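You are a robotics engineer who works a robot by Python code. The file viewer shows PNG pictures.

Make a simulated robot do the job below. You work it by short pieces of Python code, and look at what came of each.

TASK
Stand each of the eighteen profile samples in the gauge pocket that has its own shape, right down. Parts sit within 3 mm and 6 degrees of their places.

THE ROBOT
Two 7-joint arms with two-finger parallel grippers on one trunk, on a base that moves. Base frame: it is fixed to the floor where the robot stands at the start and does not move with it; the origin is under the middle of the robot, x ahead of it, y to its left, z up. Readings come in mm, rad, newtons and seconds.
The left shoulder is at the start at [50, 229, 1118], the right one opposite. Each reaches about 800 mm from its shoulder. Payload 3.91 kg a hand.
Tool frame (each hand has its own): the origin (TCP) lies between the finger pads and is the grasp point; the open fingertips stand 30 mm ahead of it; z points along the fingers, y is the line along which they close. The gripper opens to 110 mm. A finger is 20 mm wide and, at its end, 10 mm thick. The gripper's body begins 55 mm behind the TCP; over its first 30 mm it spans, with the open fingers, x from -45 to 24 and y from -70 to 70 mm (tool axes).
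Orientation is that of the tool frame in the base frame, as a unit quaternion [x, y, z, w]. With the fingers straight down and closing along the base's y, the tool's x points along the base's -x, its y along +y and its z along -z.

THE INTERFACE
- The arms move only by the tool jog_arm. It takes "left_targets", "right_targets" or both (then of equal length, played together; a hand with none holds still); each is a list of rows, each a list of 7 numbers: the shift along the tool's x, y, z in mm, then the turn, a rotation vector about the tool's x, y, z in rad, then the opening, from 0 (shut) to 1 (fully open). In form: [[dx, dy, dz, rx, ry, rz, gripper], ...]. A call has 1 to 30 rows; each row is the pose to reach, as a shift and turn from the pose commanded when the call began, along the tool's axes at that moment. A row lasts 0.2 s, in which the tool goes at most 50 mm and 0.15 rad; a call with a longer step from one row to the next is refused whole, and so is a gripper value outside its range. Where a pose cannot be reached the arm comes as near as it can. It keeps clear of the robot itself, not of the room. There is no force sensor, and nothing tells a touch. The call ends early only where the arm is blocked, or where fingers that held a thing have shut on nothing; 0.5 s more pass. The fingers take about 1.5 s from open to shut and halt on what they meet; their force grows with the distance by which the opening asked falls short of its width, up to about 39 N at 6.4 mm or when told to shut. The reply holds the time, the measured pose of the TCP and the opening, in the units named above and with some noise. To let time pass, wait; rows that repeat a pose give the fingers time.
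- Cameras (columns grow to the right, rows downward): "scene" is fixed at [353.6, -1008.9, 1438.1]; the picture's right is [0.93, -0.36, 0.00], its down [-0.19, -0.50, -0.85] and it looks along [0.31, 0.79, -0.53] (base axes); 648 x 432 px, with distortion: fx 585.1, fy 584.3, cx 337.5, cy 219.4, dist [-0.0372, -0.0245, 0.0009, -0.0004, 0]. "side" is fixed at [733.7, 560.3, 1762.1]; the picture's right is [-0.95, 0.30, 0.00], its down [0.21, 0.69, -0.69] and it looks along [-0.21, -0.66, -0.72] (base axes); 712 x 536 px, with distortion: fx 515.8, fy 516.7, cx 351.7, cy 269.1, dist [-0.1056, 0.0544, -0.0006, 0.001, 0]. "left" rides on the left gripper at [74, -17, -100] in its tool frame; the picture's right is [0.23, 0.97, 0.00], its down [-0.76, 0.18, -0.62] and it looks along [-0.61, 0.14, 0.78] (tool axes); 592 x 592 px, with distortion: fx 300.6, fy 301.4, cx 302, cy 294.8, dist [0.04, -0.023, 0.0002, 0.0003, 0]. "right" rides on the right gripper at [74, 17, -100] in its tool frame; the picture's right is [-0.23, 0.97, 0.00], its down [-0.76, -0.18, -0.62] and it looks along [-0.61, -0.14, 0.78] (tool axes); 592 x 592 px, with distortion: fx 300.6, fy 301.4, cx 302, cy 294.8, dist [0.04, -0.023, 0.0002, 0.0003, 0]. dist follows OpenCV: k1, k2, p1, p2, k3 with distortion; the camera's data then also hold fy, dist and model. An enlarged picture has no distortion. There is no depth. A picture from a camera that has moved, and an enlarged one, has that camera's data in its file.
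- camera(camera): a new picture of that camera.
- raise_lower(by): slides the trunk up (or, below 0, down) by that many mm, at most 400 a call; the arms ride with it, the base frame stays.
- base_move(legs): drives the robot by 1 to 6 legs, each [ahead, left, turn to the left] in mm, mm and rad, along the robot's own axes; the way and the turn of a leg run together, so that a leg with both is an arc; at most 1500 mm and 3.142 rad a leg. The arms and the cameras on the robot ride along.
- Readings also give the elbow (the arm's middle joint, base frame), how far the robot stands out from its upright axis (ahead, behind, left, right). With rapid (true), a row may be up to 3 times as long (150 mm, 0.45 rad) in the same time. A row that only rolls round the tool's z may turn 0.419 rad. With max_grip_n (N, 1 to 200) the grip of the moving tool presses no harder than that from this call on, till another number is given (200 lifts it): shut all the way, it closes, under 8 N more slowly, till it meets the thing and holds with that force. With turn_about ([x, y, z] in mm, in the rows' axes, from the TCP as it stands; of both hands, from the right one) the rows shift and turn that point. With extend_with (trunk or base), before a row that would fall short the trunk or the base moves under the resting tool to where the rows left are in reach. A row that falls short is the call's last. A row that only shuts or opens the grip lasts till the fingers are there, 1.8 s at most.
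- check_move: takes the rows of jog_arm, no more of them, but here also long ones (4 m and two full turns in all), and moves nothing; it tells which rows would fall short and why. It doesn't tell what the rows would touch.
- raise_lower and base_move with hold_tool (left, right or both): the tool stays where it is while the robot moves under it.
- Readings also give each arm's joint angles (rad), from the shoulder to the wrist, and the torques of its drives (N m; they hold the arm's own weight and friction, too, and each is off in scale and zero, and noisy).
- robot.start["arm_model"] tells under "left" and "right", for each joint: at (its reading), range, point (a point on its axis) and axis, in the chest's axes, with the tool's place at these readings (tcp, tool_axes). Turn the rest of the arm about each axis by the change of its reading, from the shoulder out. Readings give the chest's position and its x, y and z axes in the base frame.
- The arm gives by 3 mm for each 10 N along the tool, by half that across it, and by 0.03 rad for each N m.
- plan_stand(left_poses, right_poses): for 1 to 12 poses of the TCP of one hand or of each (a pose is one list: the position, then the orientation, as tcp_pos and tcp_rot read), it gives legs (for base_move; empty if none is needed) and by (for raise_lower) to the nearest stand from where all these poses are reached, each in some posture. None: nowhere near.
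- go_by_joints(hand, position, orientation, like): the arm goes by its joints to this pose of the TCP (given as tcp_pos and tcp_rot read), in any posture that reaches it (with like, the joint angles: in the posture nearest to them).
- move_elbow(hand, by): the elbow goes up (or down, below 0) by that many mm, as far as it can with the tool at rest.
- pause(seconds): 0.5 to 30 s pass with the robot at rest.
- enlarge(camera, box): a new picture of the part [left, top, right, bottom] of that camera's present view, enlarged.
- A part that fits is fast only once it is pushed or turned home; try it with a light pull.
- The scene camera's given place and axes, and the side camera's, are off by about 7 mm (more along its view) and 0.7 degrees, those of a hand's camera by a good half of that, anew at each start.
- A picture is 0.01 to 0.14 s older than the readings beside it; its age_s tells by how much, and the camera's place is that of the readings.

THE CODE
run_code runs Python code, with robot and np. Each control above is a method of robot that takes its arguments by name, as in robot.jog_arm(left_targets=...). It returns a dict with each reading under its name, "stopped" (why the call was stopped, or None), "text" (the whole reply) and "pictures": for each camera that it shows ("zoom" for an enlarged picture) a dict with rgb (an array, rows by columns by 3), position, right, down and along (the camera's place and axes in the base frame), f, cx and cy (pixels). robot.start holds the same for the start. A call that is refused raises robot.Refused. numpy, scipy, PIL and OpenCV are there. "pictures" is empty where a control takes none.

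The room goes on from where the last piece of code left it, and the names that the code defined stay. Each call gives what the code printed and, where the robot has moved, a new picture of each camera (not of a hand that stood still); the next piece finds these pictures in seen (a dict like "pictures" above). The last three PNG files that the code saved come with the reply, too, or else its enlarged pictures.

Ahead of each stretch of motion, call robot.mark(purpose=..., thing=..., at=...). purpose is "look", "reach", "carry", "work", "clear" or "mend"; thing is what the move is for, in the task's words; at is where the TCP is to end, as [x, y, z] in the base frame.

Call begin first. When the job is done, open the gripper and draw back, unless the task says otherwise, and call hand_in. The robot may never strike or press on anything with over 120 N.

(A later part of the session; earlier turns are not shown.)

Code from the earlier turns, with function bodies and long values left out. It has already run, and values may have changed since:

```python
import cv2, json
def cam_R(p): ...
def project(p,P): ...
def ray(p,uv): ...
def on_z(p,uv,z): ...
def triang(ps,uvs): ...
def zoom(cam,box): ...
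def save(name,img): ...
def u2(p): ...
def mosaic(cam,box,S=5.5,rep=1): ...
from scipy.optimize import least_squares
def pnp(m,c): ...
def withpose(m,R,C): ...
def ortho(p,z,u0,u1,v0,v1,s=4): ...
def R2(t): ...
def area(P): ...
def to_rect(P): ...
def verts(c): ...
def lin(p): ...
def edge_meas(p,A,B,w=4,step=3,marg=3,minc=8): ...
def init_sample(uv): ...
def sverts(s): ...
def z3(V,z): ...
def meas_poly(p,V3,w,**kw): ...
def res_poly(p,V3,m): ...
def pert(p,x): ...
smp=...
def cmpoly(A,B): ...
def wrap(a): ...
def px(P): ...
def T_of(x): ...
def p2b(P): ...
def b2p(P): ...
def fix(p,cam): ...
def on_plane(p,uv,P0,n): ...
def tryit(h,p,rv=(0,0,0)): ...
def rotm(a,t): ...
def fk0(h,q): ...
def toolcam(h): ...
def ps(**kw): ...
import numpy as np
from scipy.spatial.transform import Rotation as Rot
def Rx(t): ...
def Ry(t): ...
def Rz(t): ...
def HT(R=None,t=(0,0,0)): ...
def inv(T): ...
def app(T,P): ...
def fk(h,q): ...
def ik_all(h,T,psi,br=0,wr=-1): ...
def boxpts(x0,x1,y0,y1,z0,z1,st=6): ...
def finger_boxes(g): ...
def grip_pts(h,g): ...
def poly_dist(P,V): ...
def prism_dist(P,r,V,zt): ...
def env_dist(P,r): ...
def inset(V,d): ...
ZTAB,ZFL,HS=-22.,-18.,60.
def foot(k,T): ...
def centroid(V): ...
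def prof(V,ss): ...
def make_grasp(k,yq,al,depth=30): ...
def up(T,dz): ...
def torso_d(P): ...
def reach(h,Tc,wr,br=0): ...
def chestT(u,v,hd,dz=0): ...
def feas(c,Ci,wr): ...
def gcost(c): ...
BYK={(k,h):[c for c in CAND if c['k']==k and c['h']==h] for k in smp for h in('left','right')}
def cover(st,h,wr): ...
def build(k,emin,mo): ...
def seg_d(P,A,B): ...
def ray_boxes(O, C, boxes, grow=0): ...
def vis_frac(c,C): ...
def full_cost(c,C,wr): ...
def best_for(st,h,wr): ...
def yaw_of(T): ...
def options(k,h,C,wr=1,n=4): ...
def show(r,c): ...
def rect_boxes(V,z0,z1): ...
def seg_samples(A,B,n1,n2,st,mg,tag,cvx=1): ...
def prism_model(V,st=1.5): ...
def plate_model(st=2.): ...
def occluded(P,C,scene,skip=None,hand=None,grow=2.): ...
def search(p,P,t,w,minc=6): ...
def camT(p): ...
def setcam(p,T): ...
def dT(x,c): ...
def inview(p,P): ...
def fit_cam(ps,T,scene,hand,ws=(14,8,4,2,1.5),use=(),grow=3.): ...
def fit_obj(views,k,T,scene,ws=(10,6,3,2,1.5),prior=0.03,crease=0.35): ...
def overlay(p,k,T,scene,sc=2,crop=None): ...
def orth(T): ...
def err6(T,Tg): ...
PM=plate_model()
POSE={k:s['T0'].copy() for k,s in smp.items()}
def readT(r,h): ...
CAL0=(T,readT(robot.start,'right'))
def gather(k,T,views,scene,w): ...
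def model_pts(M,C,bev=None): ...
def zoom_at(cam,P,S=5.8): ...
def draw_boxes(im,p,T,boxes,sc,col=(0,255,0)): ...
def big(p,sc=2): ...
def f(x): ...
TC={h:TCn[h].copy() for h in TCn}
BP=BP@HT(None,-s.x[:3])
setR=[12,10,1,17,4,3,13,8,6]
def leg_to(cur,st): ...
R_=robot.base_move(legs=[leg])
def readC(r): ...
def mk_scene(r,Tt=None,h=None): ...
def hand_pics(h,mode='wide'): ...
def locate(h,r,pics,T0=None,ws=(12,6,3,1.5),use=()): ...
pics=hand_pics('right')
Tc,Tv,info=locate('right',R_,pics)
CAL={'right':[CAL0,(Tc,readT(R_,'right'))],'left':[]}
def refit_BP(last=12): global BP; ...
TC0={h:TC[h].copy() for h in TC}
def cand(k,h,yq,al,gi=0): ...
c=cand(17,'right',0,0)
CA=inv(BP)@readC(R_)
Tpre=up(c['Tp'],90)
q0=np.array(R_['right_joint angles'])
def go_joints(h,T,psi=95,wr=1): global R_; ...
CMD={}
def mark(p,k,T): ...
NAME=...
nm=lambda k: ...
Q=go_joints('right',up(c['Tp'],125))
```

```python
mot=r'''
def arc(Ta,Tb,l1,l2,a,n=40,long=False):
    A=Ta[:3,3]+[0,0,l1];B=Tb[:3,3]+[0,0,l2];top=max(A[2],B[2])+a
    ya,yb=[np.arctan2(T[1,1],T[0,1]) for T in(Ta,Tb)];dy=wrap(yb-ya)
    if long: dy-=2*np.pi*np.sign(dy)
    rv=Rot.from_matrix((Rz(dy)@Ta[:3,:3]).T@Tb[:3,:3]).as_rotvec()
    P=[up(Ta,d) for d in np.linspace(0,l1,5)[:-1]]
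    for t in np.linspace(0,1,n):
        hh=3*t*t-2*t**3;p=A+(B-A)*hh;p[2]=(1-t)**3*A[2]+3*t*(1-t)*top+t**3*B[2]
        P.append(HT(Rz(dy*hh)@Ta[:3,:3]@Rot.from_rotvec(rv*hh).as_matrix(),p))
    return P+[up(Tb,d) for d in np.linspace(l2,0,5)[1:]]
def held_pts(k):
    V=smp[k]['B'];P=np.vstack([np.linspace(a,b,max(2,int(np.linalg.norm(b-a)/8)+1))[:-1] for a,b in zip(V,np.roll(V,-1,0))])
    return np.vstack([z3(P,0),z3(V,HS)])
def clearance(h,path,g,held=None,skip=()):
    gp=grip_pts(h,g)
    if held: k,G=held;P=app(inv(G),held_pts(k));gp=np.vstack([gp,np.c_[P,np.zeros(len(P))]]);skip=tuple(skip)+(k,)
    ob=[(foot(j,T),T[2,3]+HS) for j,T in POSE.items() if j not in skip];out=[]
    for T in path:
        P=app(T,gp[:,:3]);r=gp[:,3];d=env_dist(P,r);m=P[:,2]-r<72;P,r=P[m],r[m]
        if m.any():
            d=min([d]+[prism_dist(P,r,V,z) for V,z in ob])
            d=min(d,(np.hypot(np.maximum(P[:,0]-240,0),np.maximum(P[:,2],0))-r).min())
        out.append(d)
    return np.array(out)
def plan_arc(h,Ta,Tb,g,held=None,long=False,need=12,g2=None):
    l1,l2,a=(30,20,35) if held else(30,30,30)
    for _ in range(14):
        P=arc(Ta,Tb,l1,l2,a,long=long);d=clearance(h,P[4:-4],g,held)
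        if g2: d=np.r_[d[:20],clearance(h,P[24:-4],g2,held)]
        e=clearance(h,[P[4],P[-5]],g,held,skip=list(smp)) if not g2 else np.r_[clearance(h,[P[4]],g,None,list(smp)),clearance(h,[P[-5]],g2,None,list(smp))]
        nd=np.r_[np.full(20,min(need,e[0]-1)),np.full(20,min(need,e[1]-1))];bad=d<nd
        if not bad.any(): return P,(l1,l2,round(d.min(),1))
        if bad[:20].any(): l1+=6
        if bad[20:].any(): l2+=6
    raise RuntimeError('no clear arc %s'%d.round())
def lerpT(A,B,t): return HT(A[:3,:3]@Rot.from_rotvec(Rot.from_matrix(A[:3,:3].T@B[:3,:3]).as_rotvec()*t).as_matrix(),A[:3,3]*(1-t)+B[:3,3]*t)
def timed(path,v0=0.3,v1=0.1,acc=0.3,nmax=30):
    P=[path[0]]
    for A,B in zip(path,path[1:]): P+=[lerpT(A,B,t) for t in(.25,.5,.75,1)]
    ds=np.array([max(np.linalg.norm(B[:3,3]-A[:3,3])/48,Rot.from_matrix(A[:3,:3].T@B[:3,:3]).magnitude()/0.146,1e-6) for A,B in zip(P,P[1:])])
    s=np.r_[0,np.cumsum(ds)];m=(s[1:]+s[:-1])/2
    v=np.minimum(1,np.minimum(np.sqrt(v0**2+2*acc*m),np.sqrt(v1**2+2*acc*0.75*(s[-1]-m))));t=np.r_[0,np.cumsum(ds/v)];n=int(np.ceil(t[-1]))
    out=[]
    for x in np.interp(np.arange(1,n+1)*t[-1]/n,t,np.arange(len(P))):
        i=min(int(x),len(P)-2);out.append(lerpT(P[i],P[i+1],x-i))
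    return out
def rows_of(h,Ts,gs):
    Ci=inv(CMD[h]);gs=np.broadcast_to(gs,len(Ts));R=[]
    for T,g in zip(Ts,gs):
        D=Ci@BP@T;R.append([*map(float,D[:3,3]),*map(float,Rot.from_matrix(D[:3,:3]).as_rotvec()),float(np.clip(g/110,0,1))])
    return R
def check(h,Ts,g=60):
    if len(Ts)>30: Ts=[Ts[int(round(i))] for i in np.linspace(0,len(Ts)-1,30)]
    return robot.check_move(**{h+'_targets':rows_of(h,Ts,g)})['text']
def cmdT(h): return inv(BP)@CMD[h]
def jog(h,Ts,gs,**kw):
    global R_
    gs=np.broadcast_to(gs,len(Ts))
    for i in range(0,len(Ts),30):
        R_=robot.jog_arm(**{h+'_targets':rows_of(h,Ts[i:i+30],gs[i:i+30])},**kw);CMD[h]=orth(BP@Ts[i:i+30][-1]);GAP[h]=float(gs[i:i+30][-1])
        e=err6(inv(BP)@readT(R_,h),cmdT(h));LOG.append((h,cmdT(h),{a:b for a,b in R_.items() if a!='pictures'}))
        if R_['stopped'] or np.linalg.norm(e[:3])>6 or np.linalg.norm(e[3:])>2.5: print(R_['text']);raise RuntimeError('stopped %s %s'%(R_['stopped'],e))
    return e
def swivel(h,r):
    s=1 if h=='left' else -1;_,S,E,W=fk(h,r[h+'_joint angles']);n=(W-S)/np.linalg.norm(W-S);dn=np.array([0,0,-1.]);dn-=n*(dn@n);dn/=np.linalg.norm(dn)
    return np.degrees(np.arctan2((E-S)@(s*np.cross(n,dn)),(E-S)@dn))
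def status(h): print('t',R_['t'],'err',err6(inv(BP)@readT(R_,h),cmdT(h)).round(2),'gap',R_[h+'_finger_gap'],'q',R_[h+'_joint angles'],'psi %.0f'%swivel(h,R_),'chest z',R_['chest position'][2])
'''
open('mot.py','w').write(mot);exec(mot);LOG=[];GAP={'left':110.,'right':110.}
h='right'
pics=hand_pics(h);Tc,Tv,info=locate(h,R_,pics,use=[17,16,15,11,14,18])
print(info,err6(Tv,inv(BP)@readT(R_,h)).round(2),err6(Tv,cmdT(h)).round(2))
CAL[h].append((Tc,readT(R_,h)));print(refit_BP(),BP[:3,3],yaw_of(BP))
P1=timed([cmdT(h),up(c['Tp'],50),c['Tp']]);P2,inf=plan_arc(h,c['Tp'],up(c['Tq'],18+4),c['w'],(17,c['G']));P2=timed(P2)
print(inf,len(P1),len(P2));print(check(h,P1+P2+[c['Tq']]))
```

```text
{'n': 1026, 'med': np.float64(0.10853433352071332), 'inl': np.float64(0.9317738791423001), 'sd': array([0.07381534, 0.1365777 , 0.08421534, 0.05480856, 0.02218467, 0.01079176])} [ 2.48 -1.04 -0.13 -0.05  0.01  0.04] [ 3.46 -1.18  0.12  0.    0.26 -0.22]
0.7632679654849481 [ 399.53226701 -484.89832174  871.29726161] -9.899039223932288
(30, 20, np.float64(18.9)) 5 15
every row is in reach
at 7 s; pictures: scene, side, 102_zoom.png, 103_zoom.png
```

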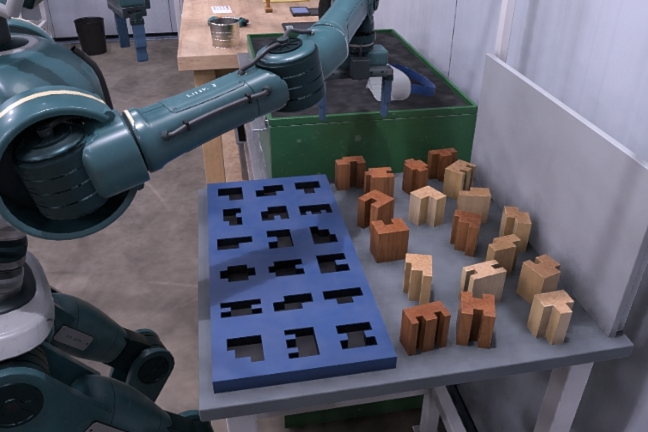

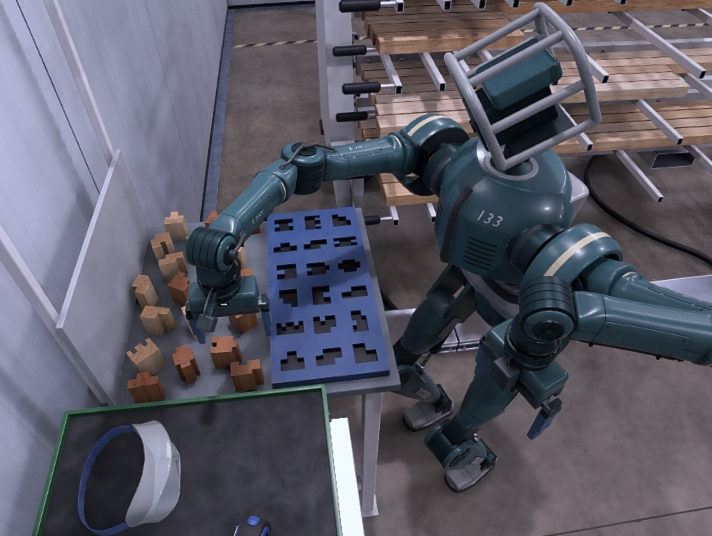

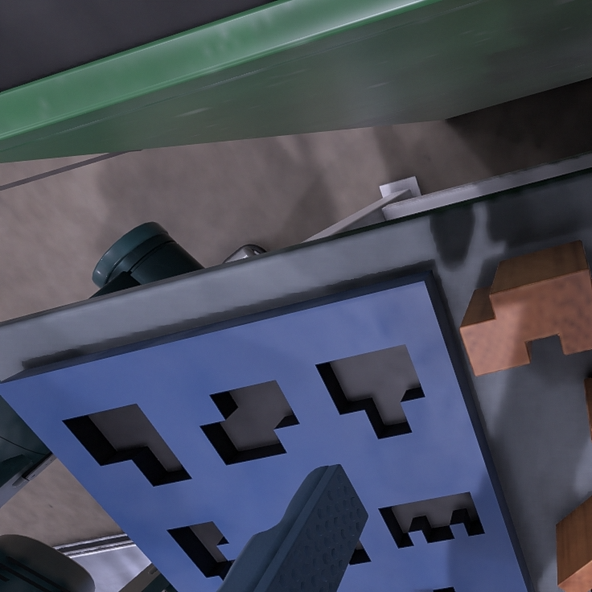

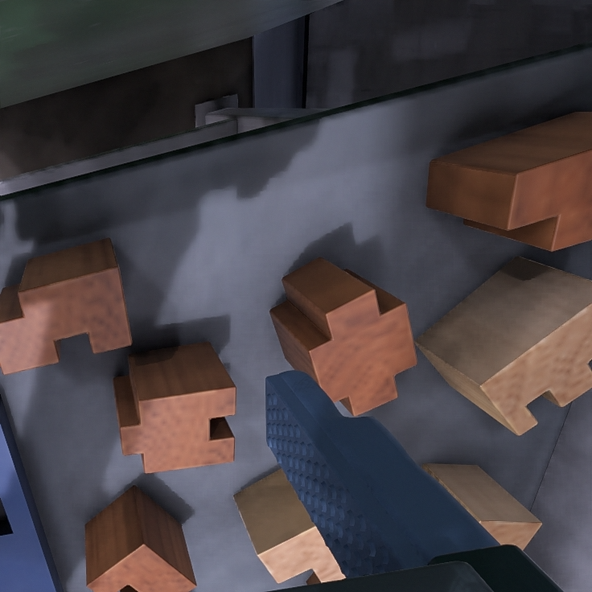

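```python
e=err6(Tc@inv(TC[h]),cmdT(h));print(e.round(2))
Tp=c['Tp'].copy();Tp[:3,3]-=e[:3]*0.7
P1=timed([cmdT(h),up(Tp,50),Tp],v0=0.2,acc=0.2)
jog(h,P1,c['w']+14);status(h)
pics=hand_pics(h);Tc,Tv,info=locate(h,R_,pics,use=[17,16,15,11,14,18])
print(info,err6(Tv,inv(BP)@readT(R_,h)).round(2),err6(Tv,cmdT(h)).round(2),err6(Tv,c['Tp']).round(2))
za=zoom_at('scene',Tv[:3,3]);zb=zoom_at('side',Tv[:3,3])
save('a.png',draw_boxes(big(za),za,Tv,finger_boxes(R_[h+'_finger_gap']),2));save('b.png',draw_boxes(big(zb),zb,Tv,finger_boxes(R_[h+'_finger_gap']),2))
```

```text
[ 1.4  -0.14  0.16  0.02  0.25 -0.2 ]
t 8.6 err [ 0.74  0.08  0.32 -0.09  0.07  0.19] gap 72.3 q [1.573, 0.101, -1.651, 0.878, -1.517, 1.515, -0.431] psi 94 chest z 1117.4
{'n': 261, 'med': np.float64(0.13432878239021215), 'inl': np.float64(0.9540229885057471), 'sd': array([0.06613657, 0.20891344, 0.11259655, 0.16350327, 0.05189747, 0.02529438])} [ 0.03 -0.55  0.14 -0.02  0.12 -0.1 ] [ 0.78 -0.46  0.46 -0.11  0.19  0.09] [-0.2  -0.37  0.34 -0.11  0.19  0.09]
at 9 s; pictures: scene, right, side, a.png, b.png
```

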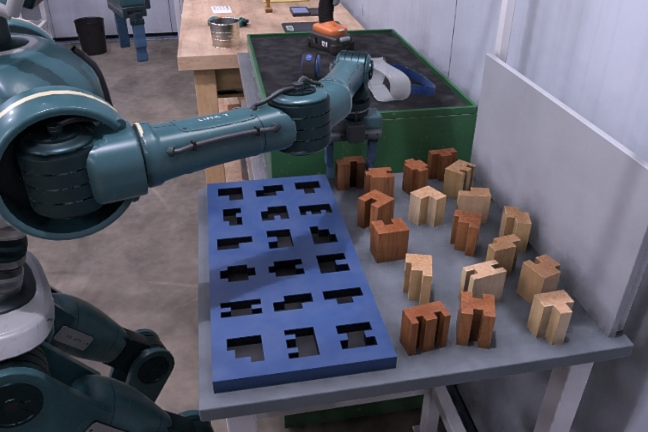

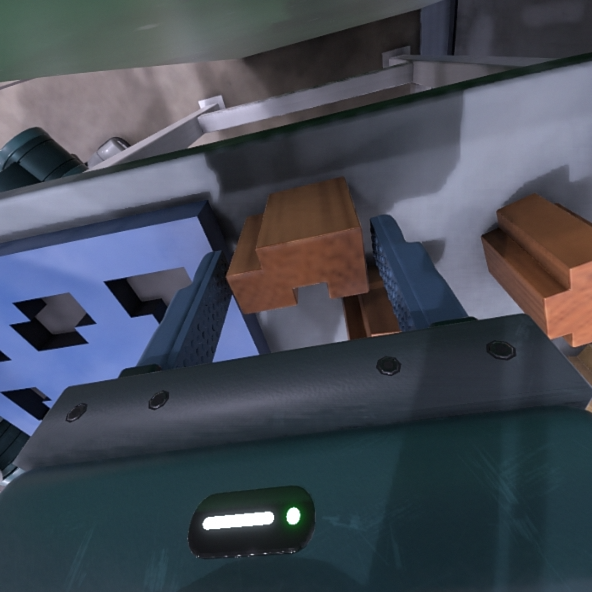

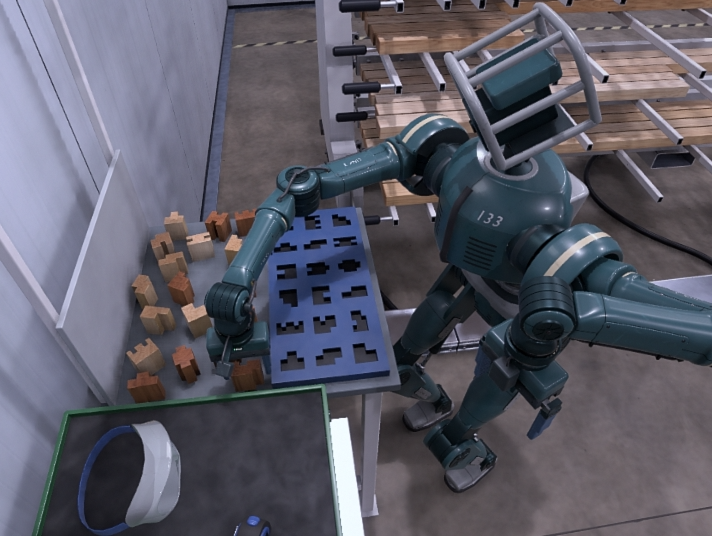

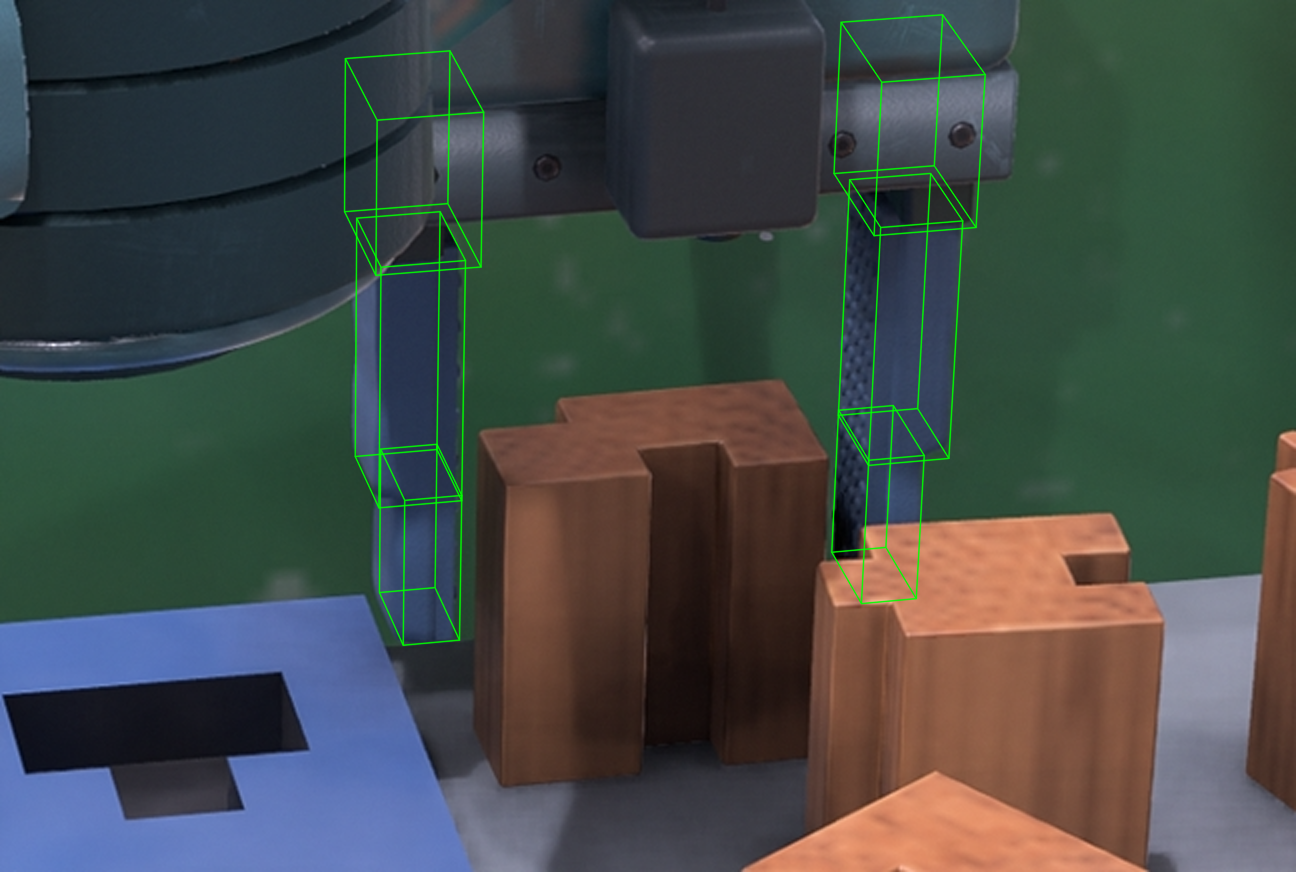

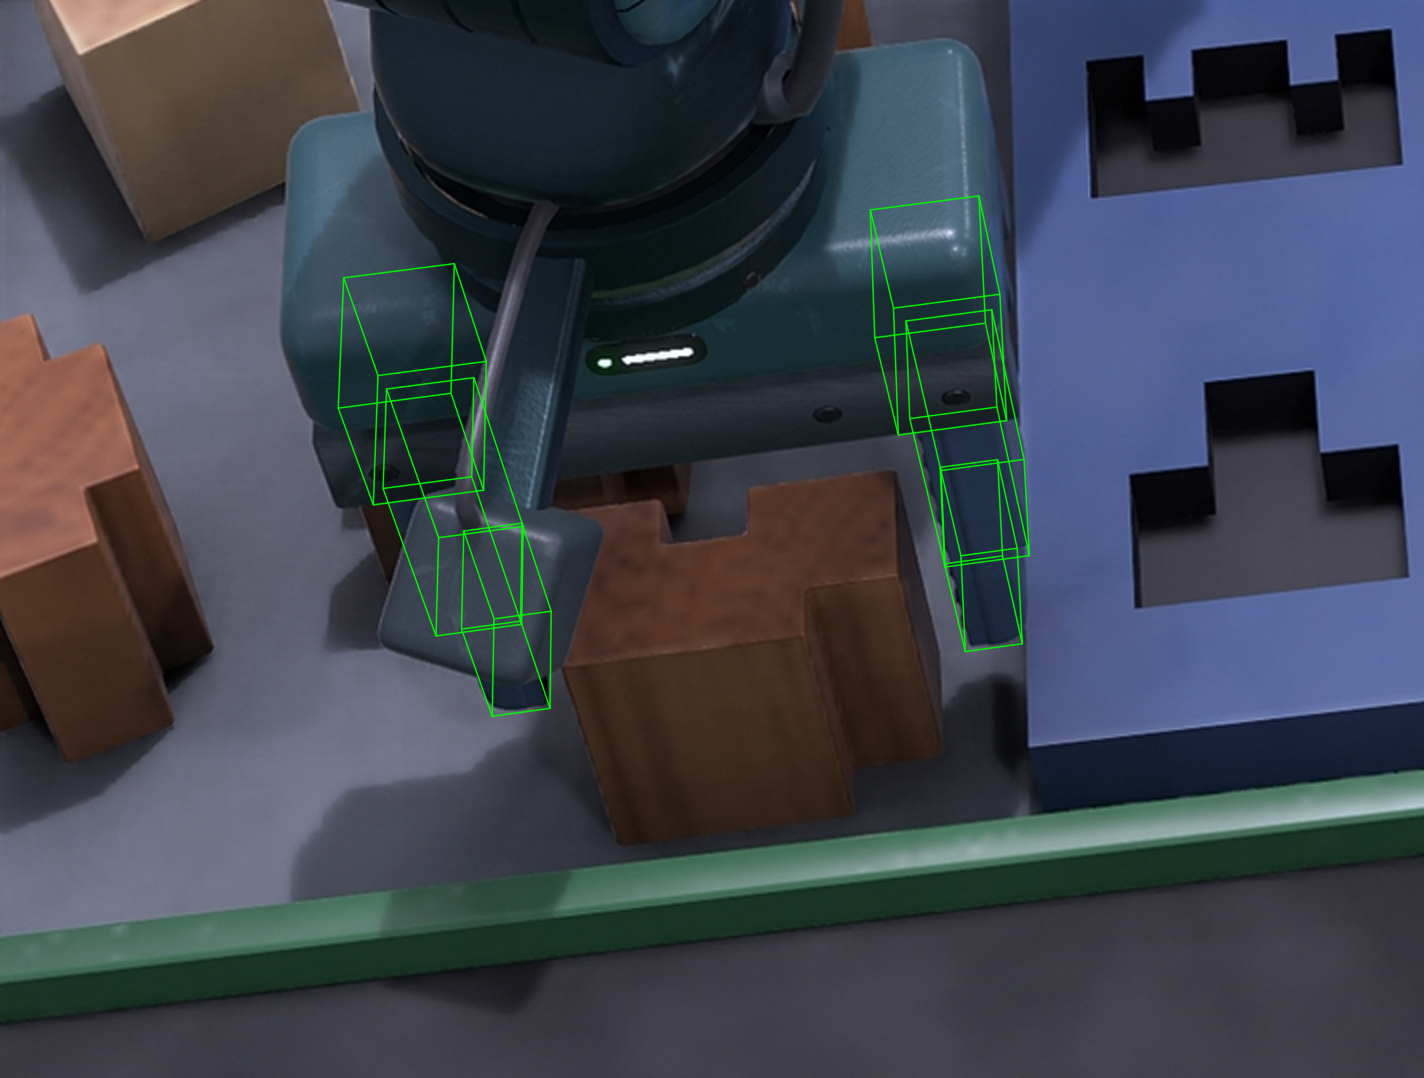

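```python
CAL[h].append((Tc,readT(R_,h)))
def measure(h,k,G,ws=(8,5,3,2,1.5),show_=True,T0=None):
    pics=hand_pics(h,'part');placed=[j for j in POSE if j!=k and np.linalg.norm(POSE[j][:2,3]-cmdT(h)[:2,3])<260]
    Tt=inv(BP)@readT(R_,h) if T0 is None else T0
    POSE[k]=Tt@G
    Tc,Tv,ic=locate(h,R_,pics[:2],T0=Tt,use=placed,ws=(10,6,3,1.5))
    Ts=Tv@G;ctr=Ts[:3,3]+[0,0,30];sc=mk_scene(R_,Tv,h)
    views=[setcam(pics[2],Tc),zoom_at('scene',ctr),zoom_at('side',ctr)];sh=[]
    for v in views[1:]:   # tie each fixed picture to the plate's edges in it
        P,t=PM[:,:3],PM[:,3:6];m=inview(v,P)&(np.linalg.norm(P-ctr,axis=1)<170);P,t=P[m],t[m];m=~occluded(P,v['position'],sc,None,None,4)
        if m.sum()<40: sh.append(None);continue
        P,t=P[m],t[m];ok,uv,n,g=search(v,P,t,2,25)
        if ok.sum()<30: sh.append(None);continue
        r=((uv-project(v,P))*n).sum(1)[ok];s=least_squares(lambda x:np.r_[n[ok]@x-r,x],np.zeros(2),loss='cauchy',f_scale=0.3);v['cx']+=s.x[0];v['cy']+=s.x[1];sh.append(s.x.round(2))
    T,io=fit_obj(views,k,Ts,sc,ws=ws);POSE[k]=T;sc['S'][k]=T
    m=dict(T=T,Tv=Tv,Tc=Tc,G=inv(Tv)@T,views=views,sc=sc,io=io,ic=ic,k=k,pics=pics)
    print('cam n',ic['n'],'med %.2f inl %.2f'%(ic['med'],ic['inl']),'| obj',io['n'],io['med'],'sd',io['sd'].round(2),'shift',sh)
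    if show_: pic(m)
    return m
def pic(m,name='a.png'):
    ims=[]
    for v in m['views']:
        o=overlay(v,m['k'],m['T'],m['sc'],2);u=(project(v,m['T'][:3,3]+[0,0,28])*2).astype(int);w=430 if v.get('hand') else 270
        o=cv2.copyMakeBorder(o,500,500,500,500,cv2.BORDER_CONSTANT);u=np.clip(u,0,[o.shape[1]-1000,o.shape[0]-1000])+500;ims.append(o[u[1]-350:u[1]+350,u[0]-w:u[0]+w])
    save(name,np.hstack(ims))
k=17;Tg=smp[k]['Tg'][c['gi']]
G=inv(Tv)@POSE[k]
jog(h,[cmdT(h)],0);status(h)
Th=up(Tg,18+4)@inv(G)
P2,inf=plan_arc(h,cmdT(h),Th,c['w'],(k,inv(G)),need=15);mark('carry',nm(k),c['Tq'])
jog(h,timed(P2),0);status(h)
m=measure(h,k,G)
print('part',err6(m['T'],Tg).round(2),'tool-cmd',err6(m['Tv'],cmdT(h)).round(2),'G',err6(m['G'],inv(c['G'])).round(2),err6(m['G'],G).round(2))
for idx in([0],[1,2],[0,1],[0,2]):
    T,io=fit_obj([m['views'][i] for i in idx],k,m['T'],m['sc'],ws=(2,1.5));print(idx,err6(T,Tg).round(2),io['med'])
```

```text
t 9.7 err [ 0.76 -0.01  0.32 -0.09  0.07  0.19] gap 57.1 q [1.573, 0.101, -1.651, 0.878, -1.517, 1.515, -0.431] psi 94 chest z 1117.4
t 13.1 err [ 0.25 -0.17  0.16 -0.03 -0.03  0.06] gap 57.1 q [1.618, 0.492, -1.595, 2.147, -1.539, 1.55, -1.101] psi 92 chest z 1119.4
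cam n 394 med 0.11 inl 1.00 | obj [(0, 172), (1, 15), (2, 112)] [0.31, 0.09, 0.33] sd [0.04 0.06 0.07 0.18 0.14 0.16] shift [array([-0.02, -0.01]), array([ 0.02, -0.16])]
part [ 0.52 -0.59 22.09  0.   -0.01 -0.04] tool-cmd [ 0.58  0.03  0.07 -0.01 -0.09  0.03] G [ 0.63 -0.19  0.3  -0.2   0.19  0.16] [ 0.16 -0.61 -0.03 -0.01  0.09  0.07]
[0] [ 0.5  -0.52 22.18  0.09 -0.29  0.16] [0.17]
[1, 2] [ 0.64 -0.7  22.2   0.03 -0.07  0.06] [0.08, 0.1]
[0, 1] [ 0.51 -0.52 22.12  0.1  -0.25  0.15] [0.17, 0.19]
[0, 2] [ 0.57 -0.59 21.93  0.   -0.04 -0.01] [0.2, 0.29]
at 13 s; pictures: scene, right, side, a.png
```

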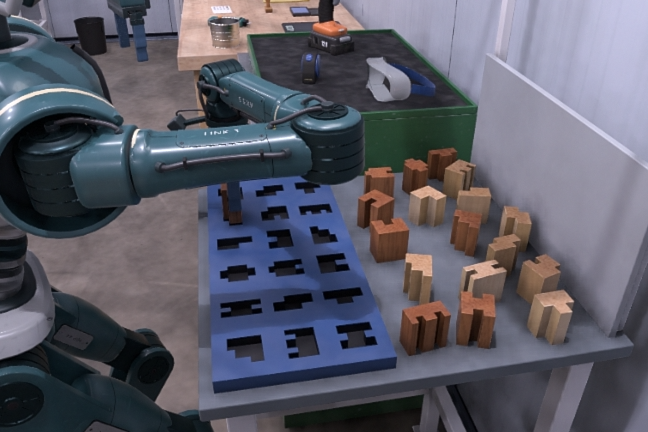

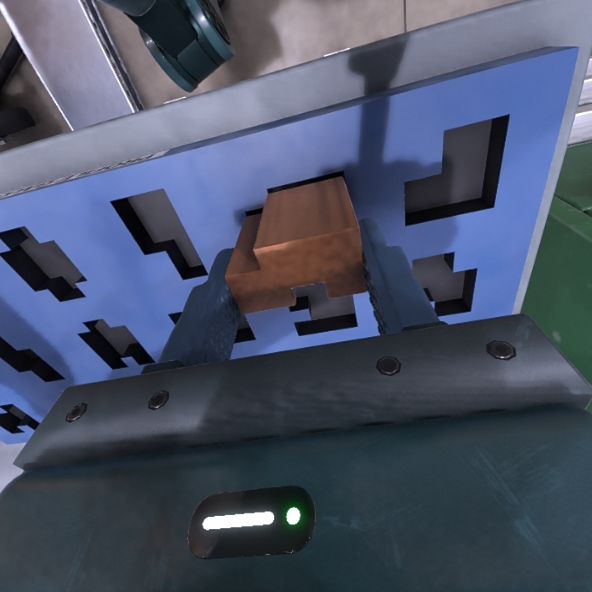

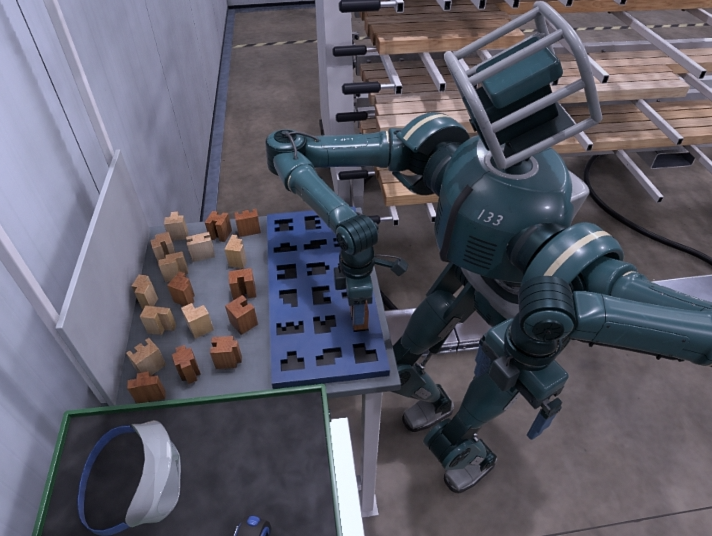

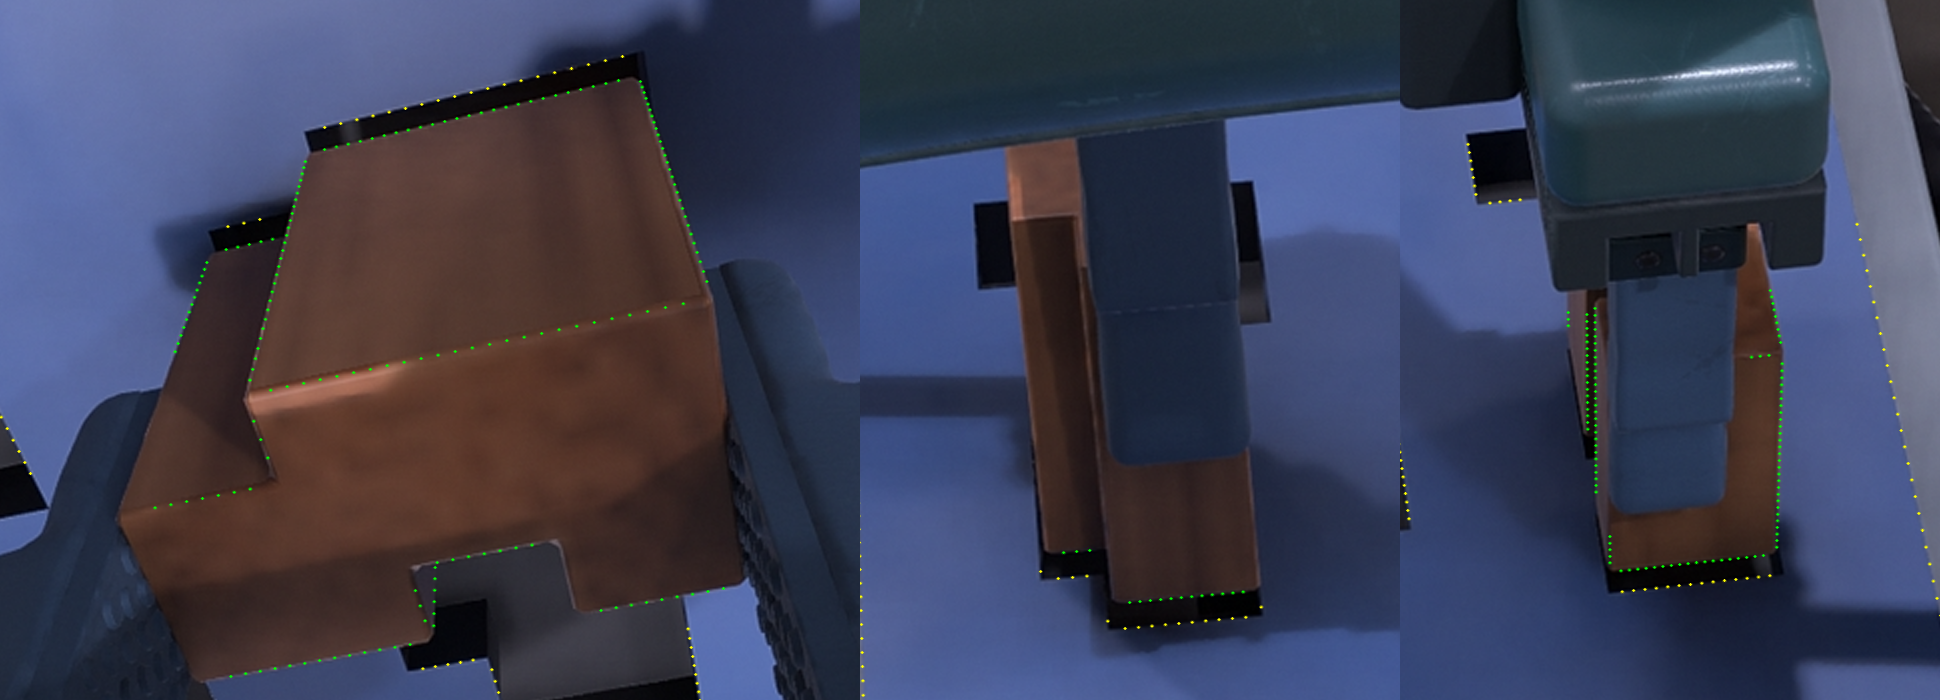

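```python
def mk_scene(r,Tt=None,h=None):
    C=inv(BP)@readC(r);sc=dict(S=dict(POSE),G={},A=[])
    for hh in('left','right'):
        sc['G'][hh]=(Tt if hh==h else inv(BP)@readT(r,hh),r[hh+'_finger_gap'])
        _,S,E,W=fk(hh,r[hh+'_joint angles']);S,E,W=app(C,[S,E,W]);sc['A']+=[(S,E,46),(E,W,46),(S,S+[0,0,1],115),(E,E+[0,0,1],68)]
    return sc
CAL[h].append((m['Tc'],readT(R_,h)))
def aim(h,m,Tg,dz): return orth(up(Tg,dz)@inv(m['T'])@m['cmd'])
def worst(m,Tg):
    V=z3(smp[m['k']]['B'],0);return np.abs((app(m['T'],V)-app(Tg,V))[:,:2]).max()
m['cmd']=cmdT(h)
jog(h,[aim(h,m,Tg,18+1.5)],0);status(h)
m=measure(h,k,m['G'],ws=(4,2,1.5));m['cmd']=cmdT(h)
print('part',err6(m['T'],Tg).round(2),'worst %.2f'%worst(m,Tg),'tool-cmd',err6(m['Tv'],cmdT(h)).round(2))
```

```text
t 13.7 err [ 0.79 -0.35  0.25  0.09 -0.02  0.02] gap 57.1 q [1.614, 0.489, -1.599, 2.147, -1.546, 1.546, -1.098] psi 92 chest z 1119.3
cam n 397 med 0.10 inl 1.00 | obj [(0, 172), (1, 15), (2, 111)] [0.29, 1.23, 0.28] sd [0.05 0.06 0.09 0.17 0.14 0.16] shift [array([ 0.05, -0.  ]), array([ 0.18, -0.22])]
part [-0.37 -0.17 19.63 -0.01 -0.13 -0.15] worst 0.44 tool-cmd [ 0.14 -0.15  0.3   0.03 -0.1  -0.05]
at 14 s; pictures: scene, side, a.png
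```

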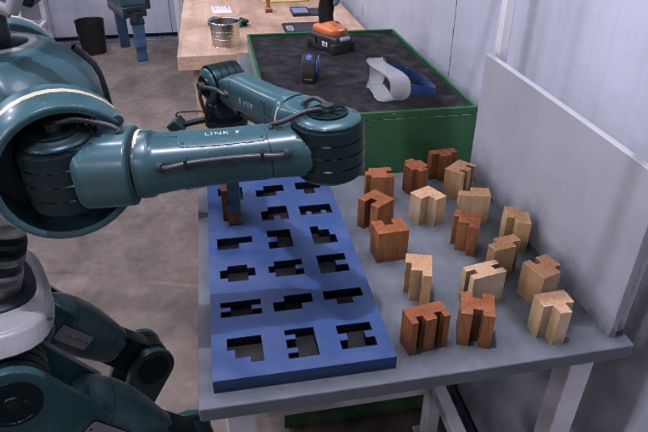

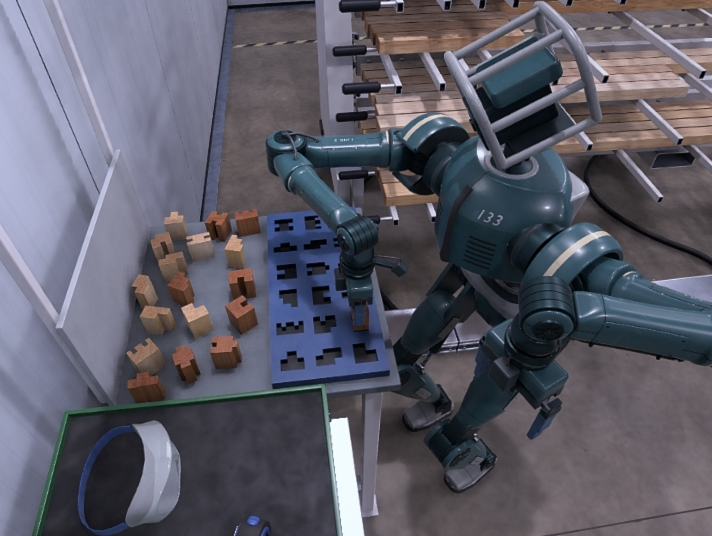

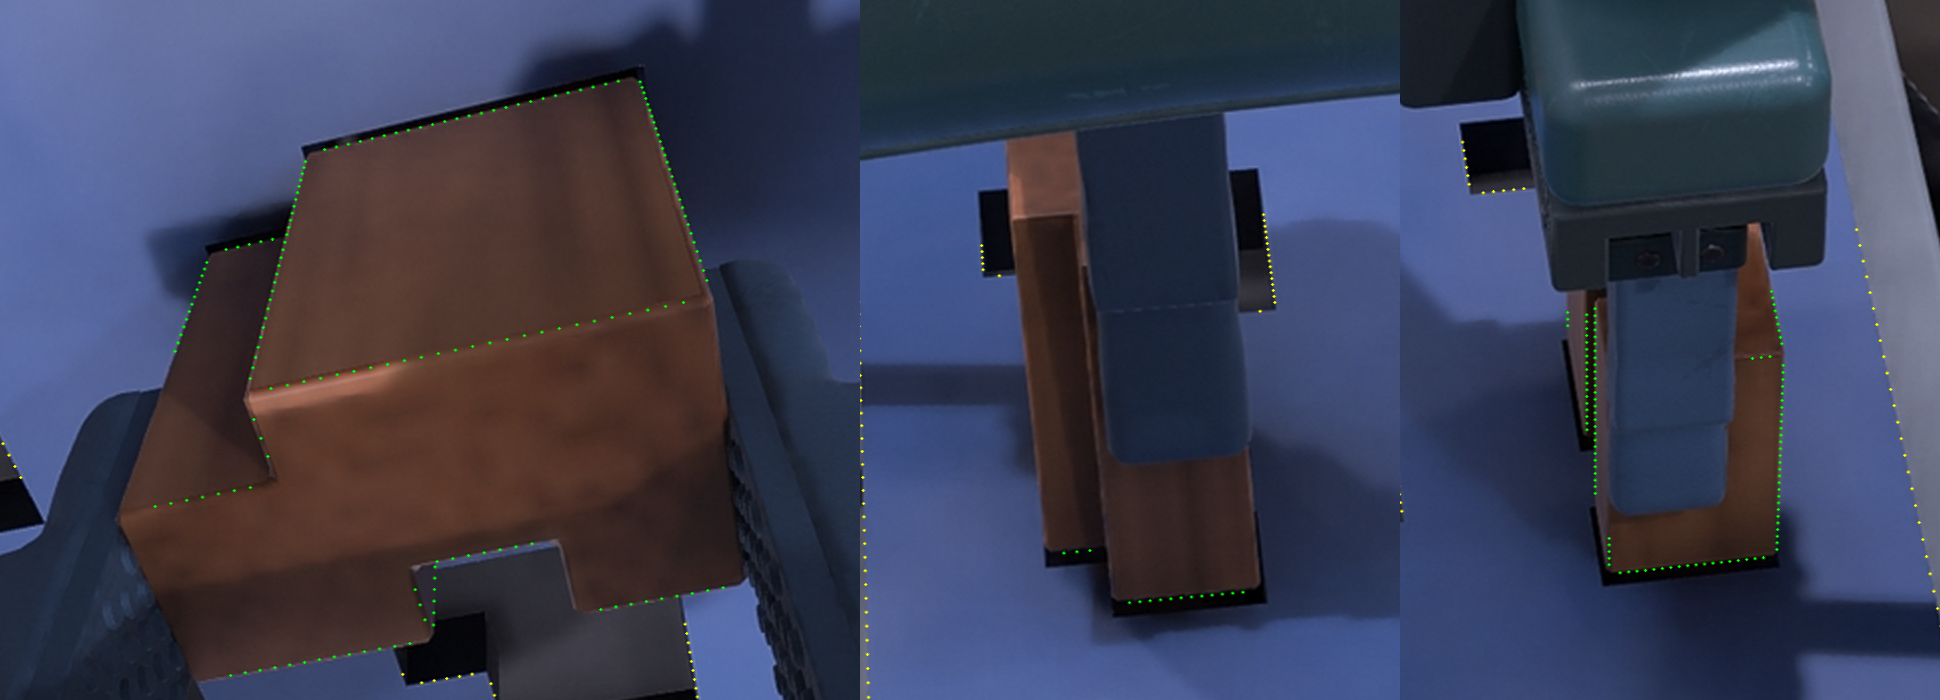

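```python
def aim(h,m,Tg,dz,gain=1.):
    T=m['T'];Tt=lerpT(T,up(Tg,T[2,3]-Tg[2,3]),gain);Tt[2,3]=Tg[2,3]+dz;return orth(Tt@inv(T)@m['cmd'])
def rep(m,Tg): print('part',err6(m['T'],Tg).round(2),'worst %.2f'%worst(m,Tg),'tool-cmd',err6(m['Tv'],m['cmd']).round(2))
jog(h,[aim(h,m,Tg,18.6,0.8),aim(h,m,Tg,15,0.8)],0);status(h)
m0=m;m=measure(h,k,m['G'],ws=(4,2,1.5));m['cmd']=cmdT(h);rep(m,Tg);print(err6(m['G'],m0['G']).round(2),R_[h+'_joint torques'],LOG[-2][2][h+'_joint torques'])
```

```text
t 14.4 err [-0.39  0.49  0.78  0.08 -0.13 -0.11] gap 57.1 q [1.606, 0.489, -1.606, 2.147, -1.557, 1.541, -1.098] psi 92 chest z 1119.3
cam n 380 med 0.10 inl 1.00 | obj [(0, 139), (1, 3), (2, 88)] [0.2, 1.1, 0.19] sd [0.08 0.06 0.1  0.18 0.23 0.19] shift [array([-0.01,  0.09]), array([ 0.18, -0.2 ])]
part [-0.48  0.06 15.58  0.06 -0.11 -0.14] worst 0.56 tool-cmd [-0.33 -0.1   0.89  0.03 -0.17 -0.18]
[ 0.01  0.04  0.   -0.06 -0.01 -0.02] [8.36, 0.62, 5.78, -0.68, -0.04, -0.05, 0.0] [8.49, 0.1, 5.52, -0.48, -0.05, -0.1, 0.0]
at 14 s; pictures: scene, right, side, a.png
```

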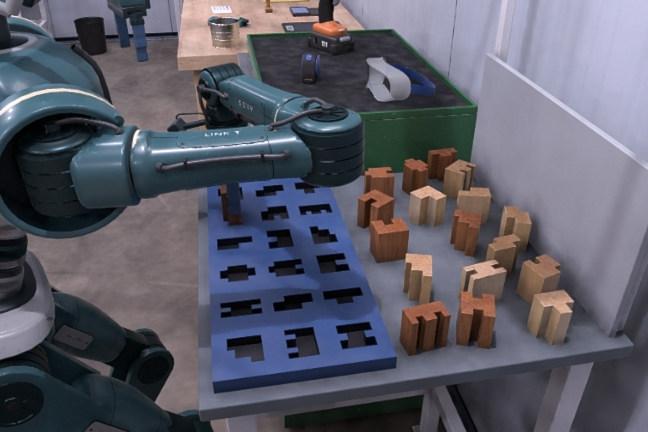

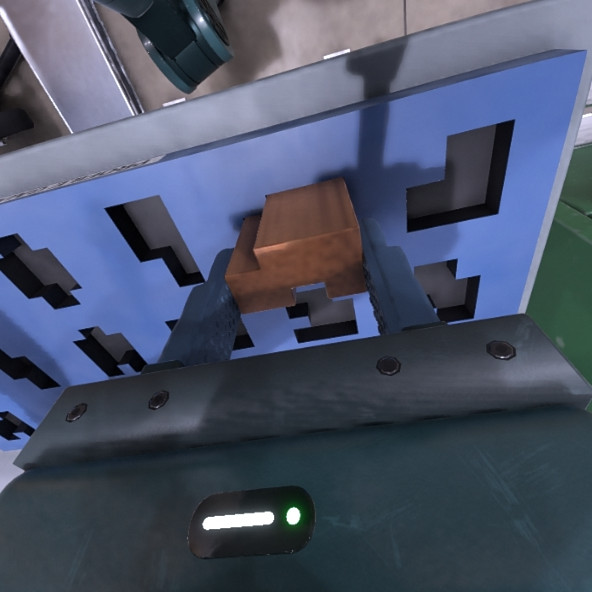

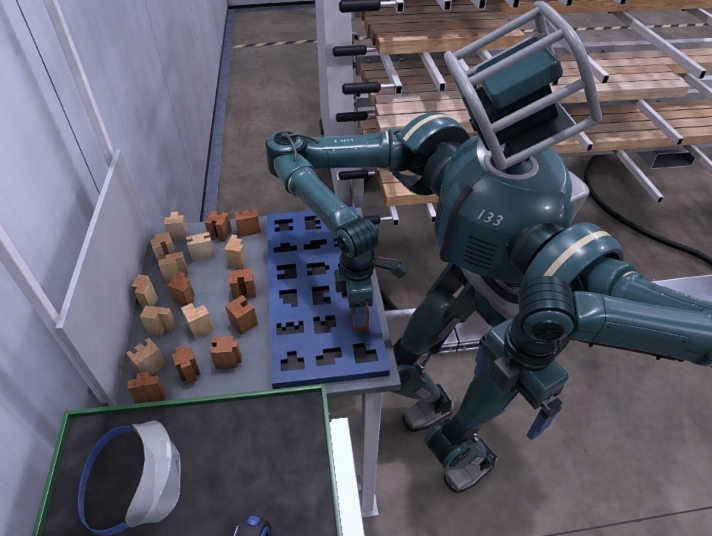

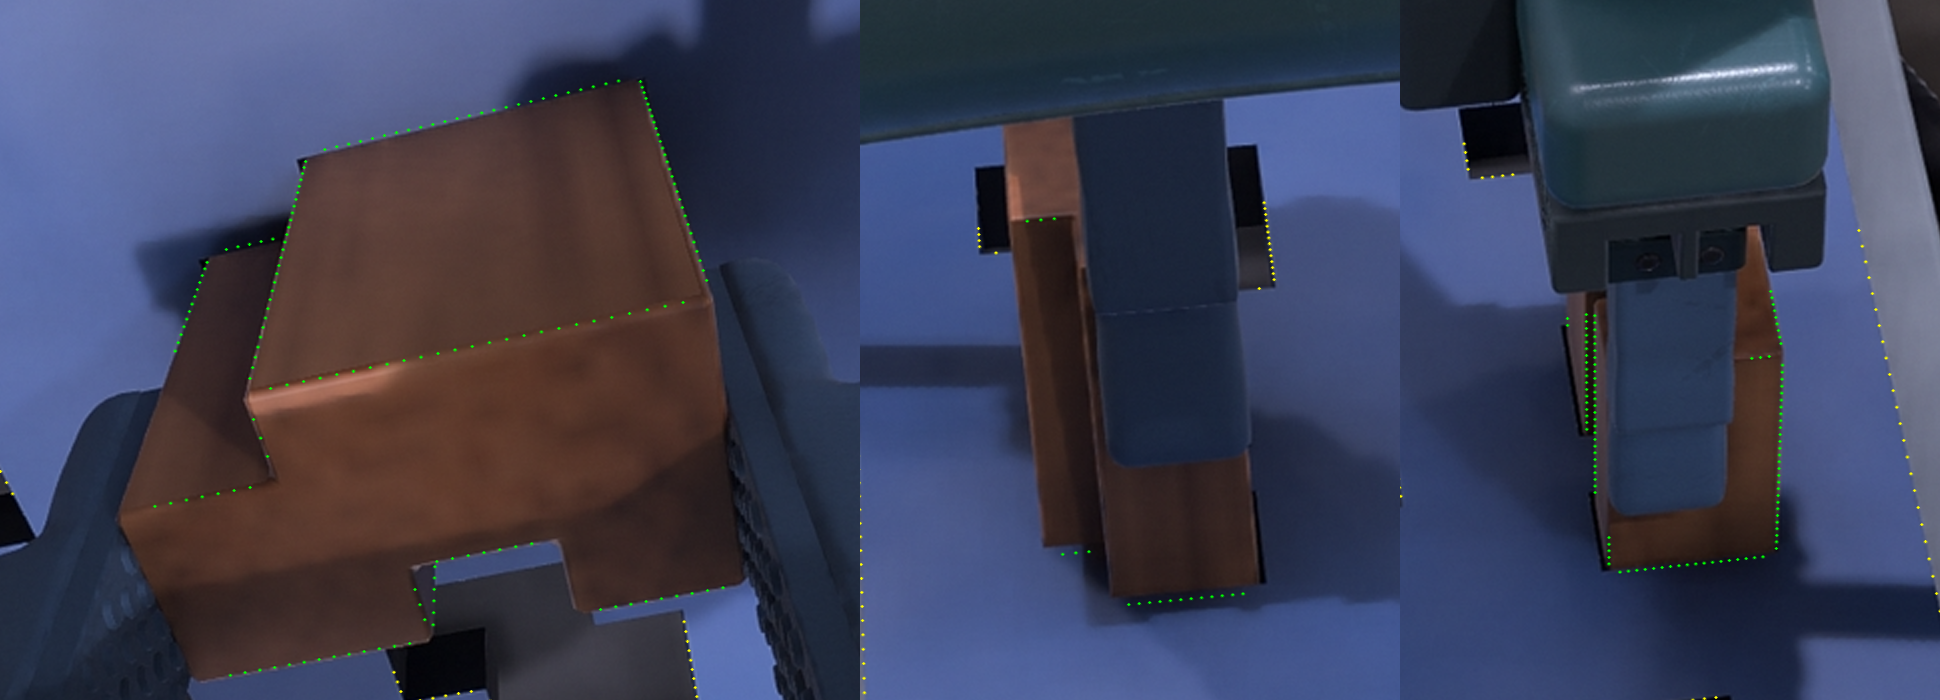

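```python
jog(h,[aim(h,m,Tg,z,0.8) for z in(10,4,0.5,-1.2)],0);status(h)
m0=m;m=measure(h,k,m['G'],ws=(4,2,1.5));m['cmd']=cmdT(h);rep(m,Tg);print(err6(m['G'],m0['G']).round(2),R_[h+'_joint torques'])
```

```text
t 15.4 err [-0.7   0.11  4.27  0.12 -0.21 -0.22] gap 57.1 q [1.58, 0.49, -1.63, 2.143, -1.595, 1.524, -1.101] psi 92 chest z 1119.6
cam n 340 med 0.12 inl 1.00 | obj [(0, 121), (1, 3), (2, 62)] [0.25, 1.07, 0.27] sd [0.15 0.1  0.1  0.25 0.35 0.21] shift [array([-0.05,  0.1 ]), array([-0.01, -0.05])]
part [ 0.21 -0.57  1.73 -0.02 -0.08 -0.15] worst 0.61 tool-cmd [-0.13 -0.67  3.87  0.07 -0.27 -0.28]
[-0.01 -0.06  0.04  0.07  0.03  0.03] [6.13, 0.25, 2.66, -0.58, -0.14, -0.14, 0.0]
at 15 s; pictures: scene, right, side, a.png
```

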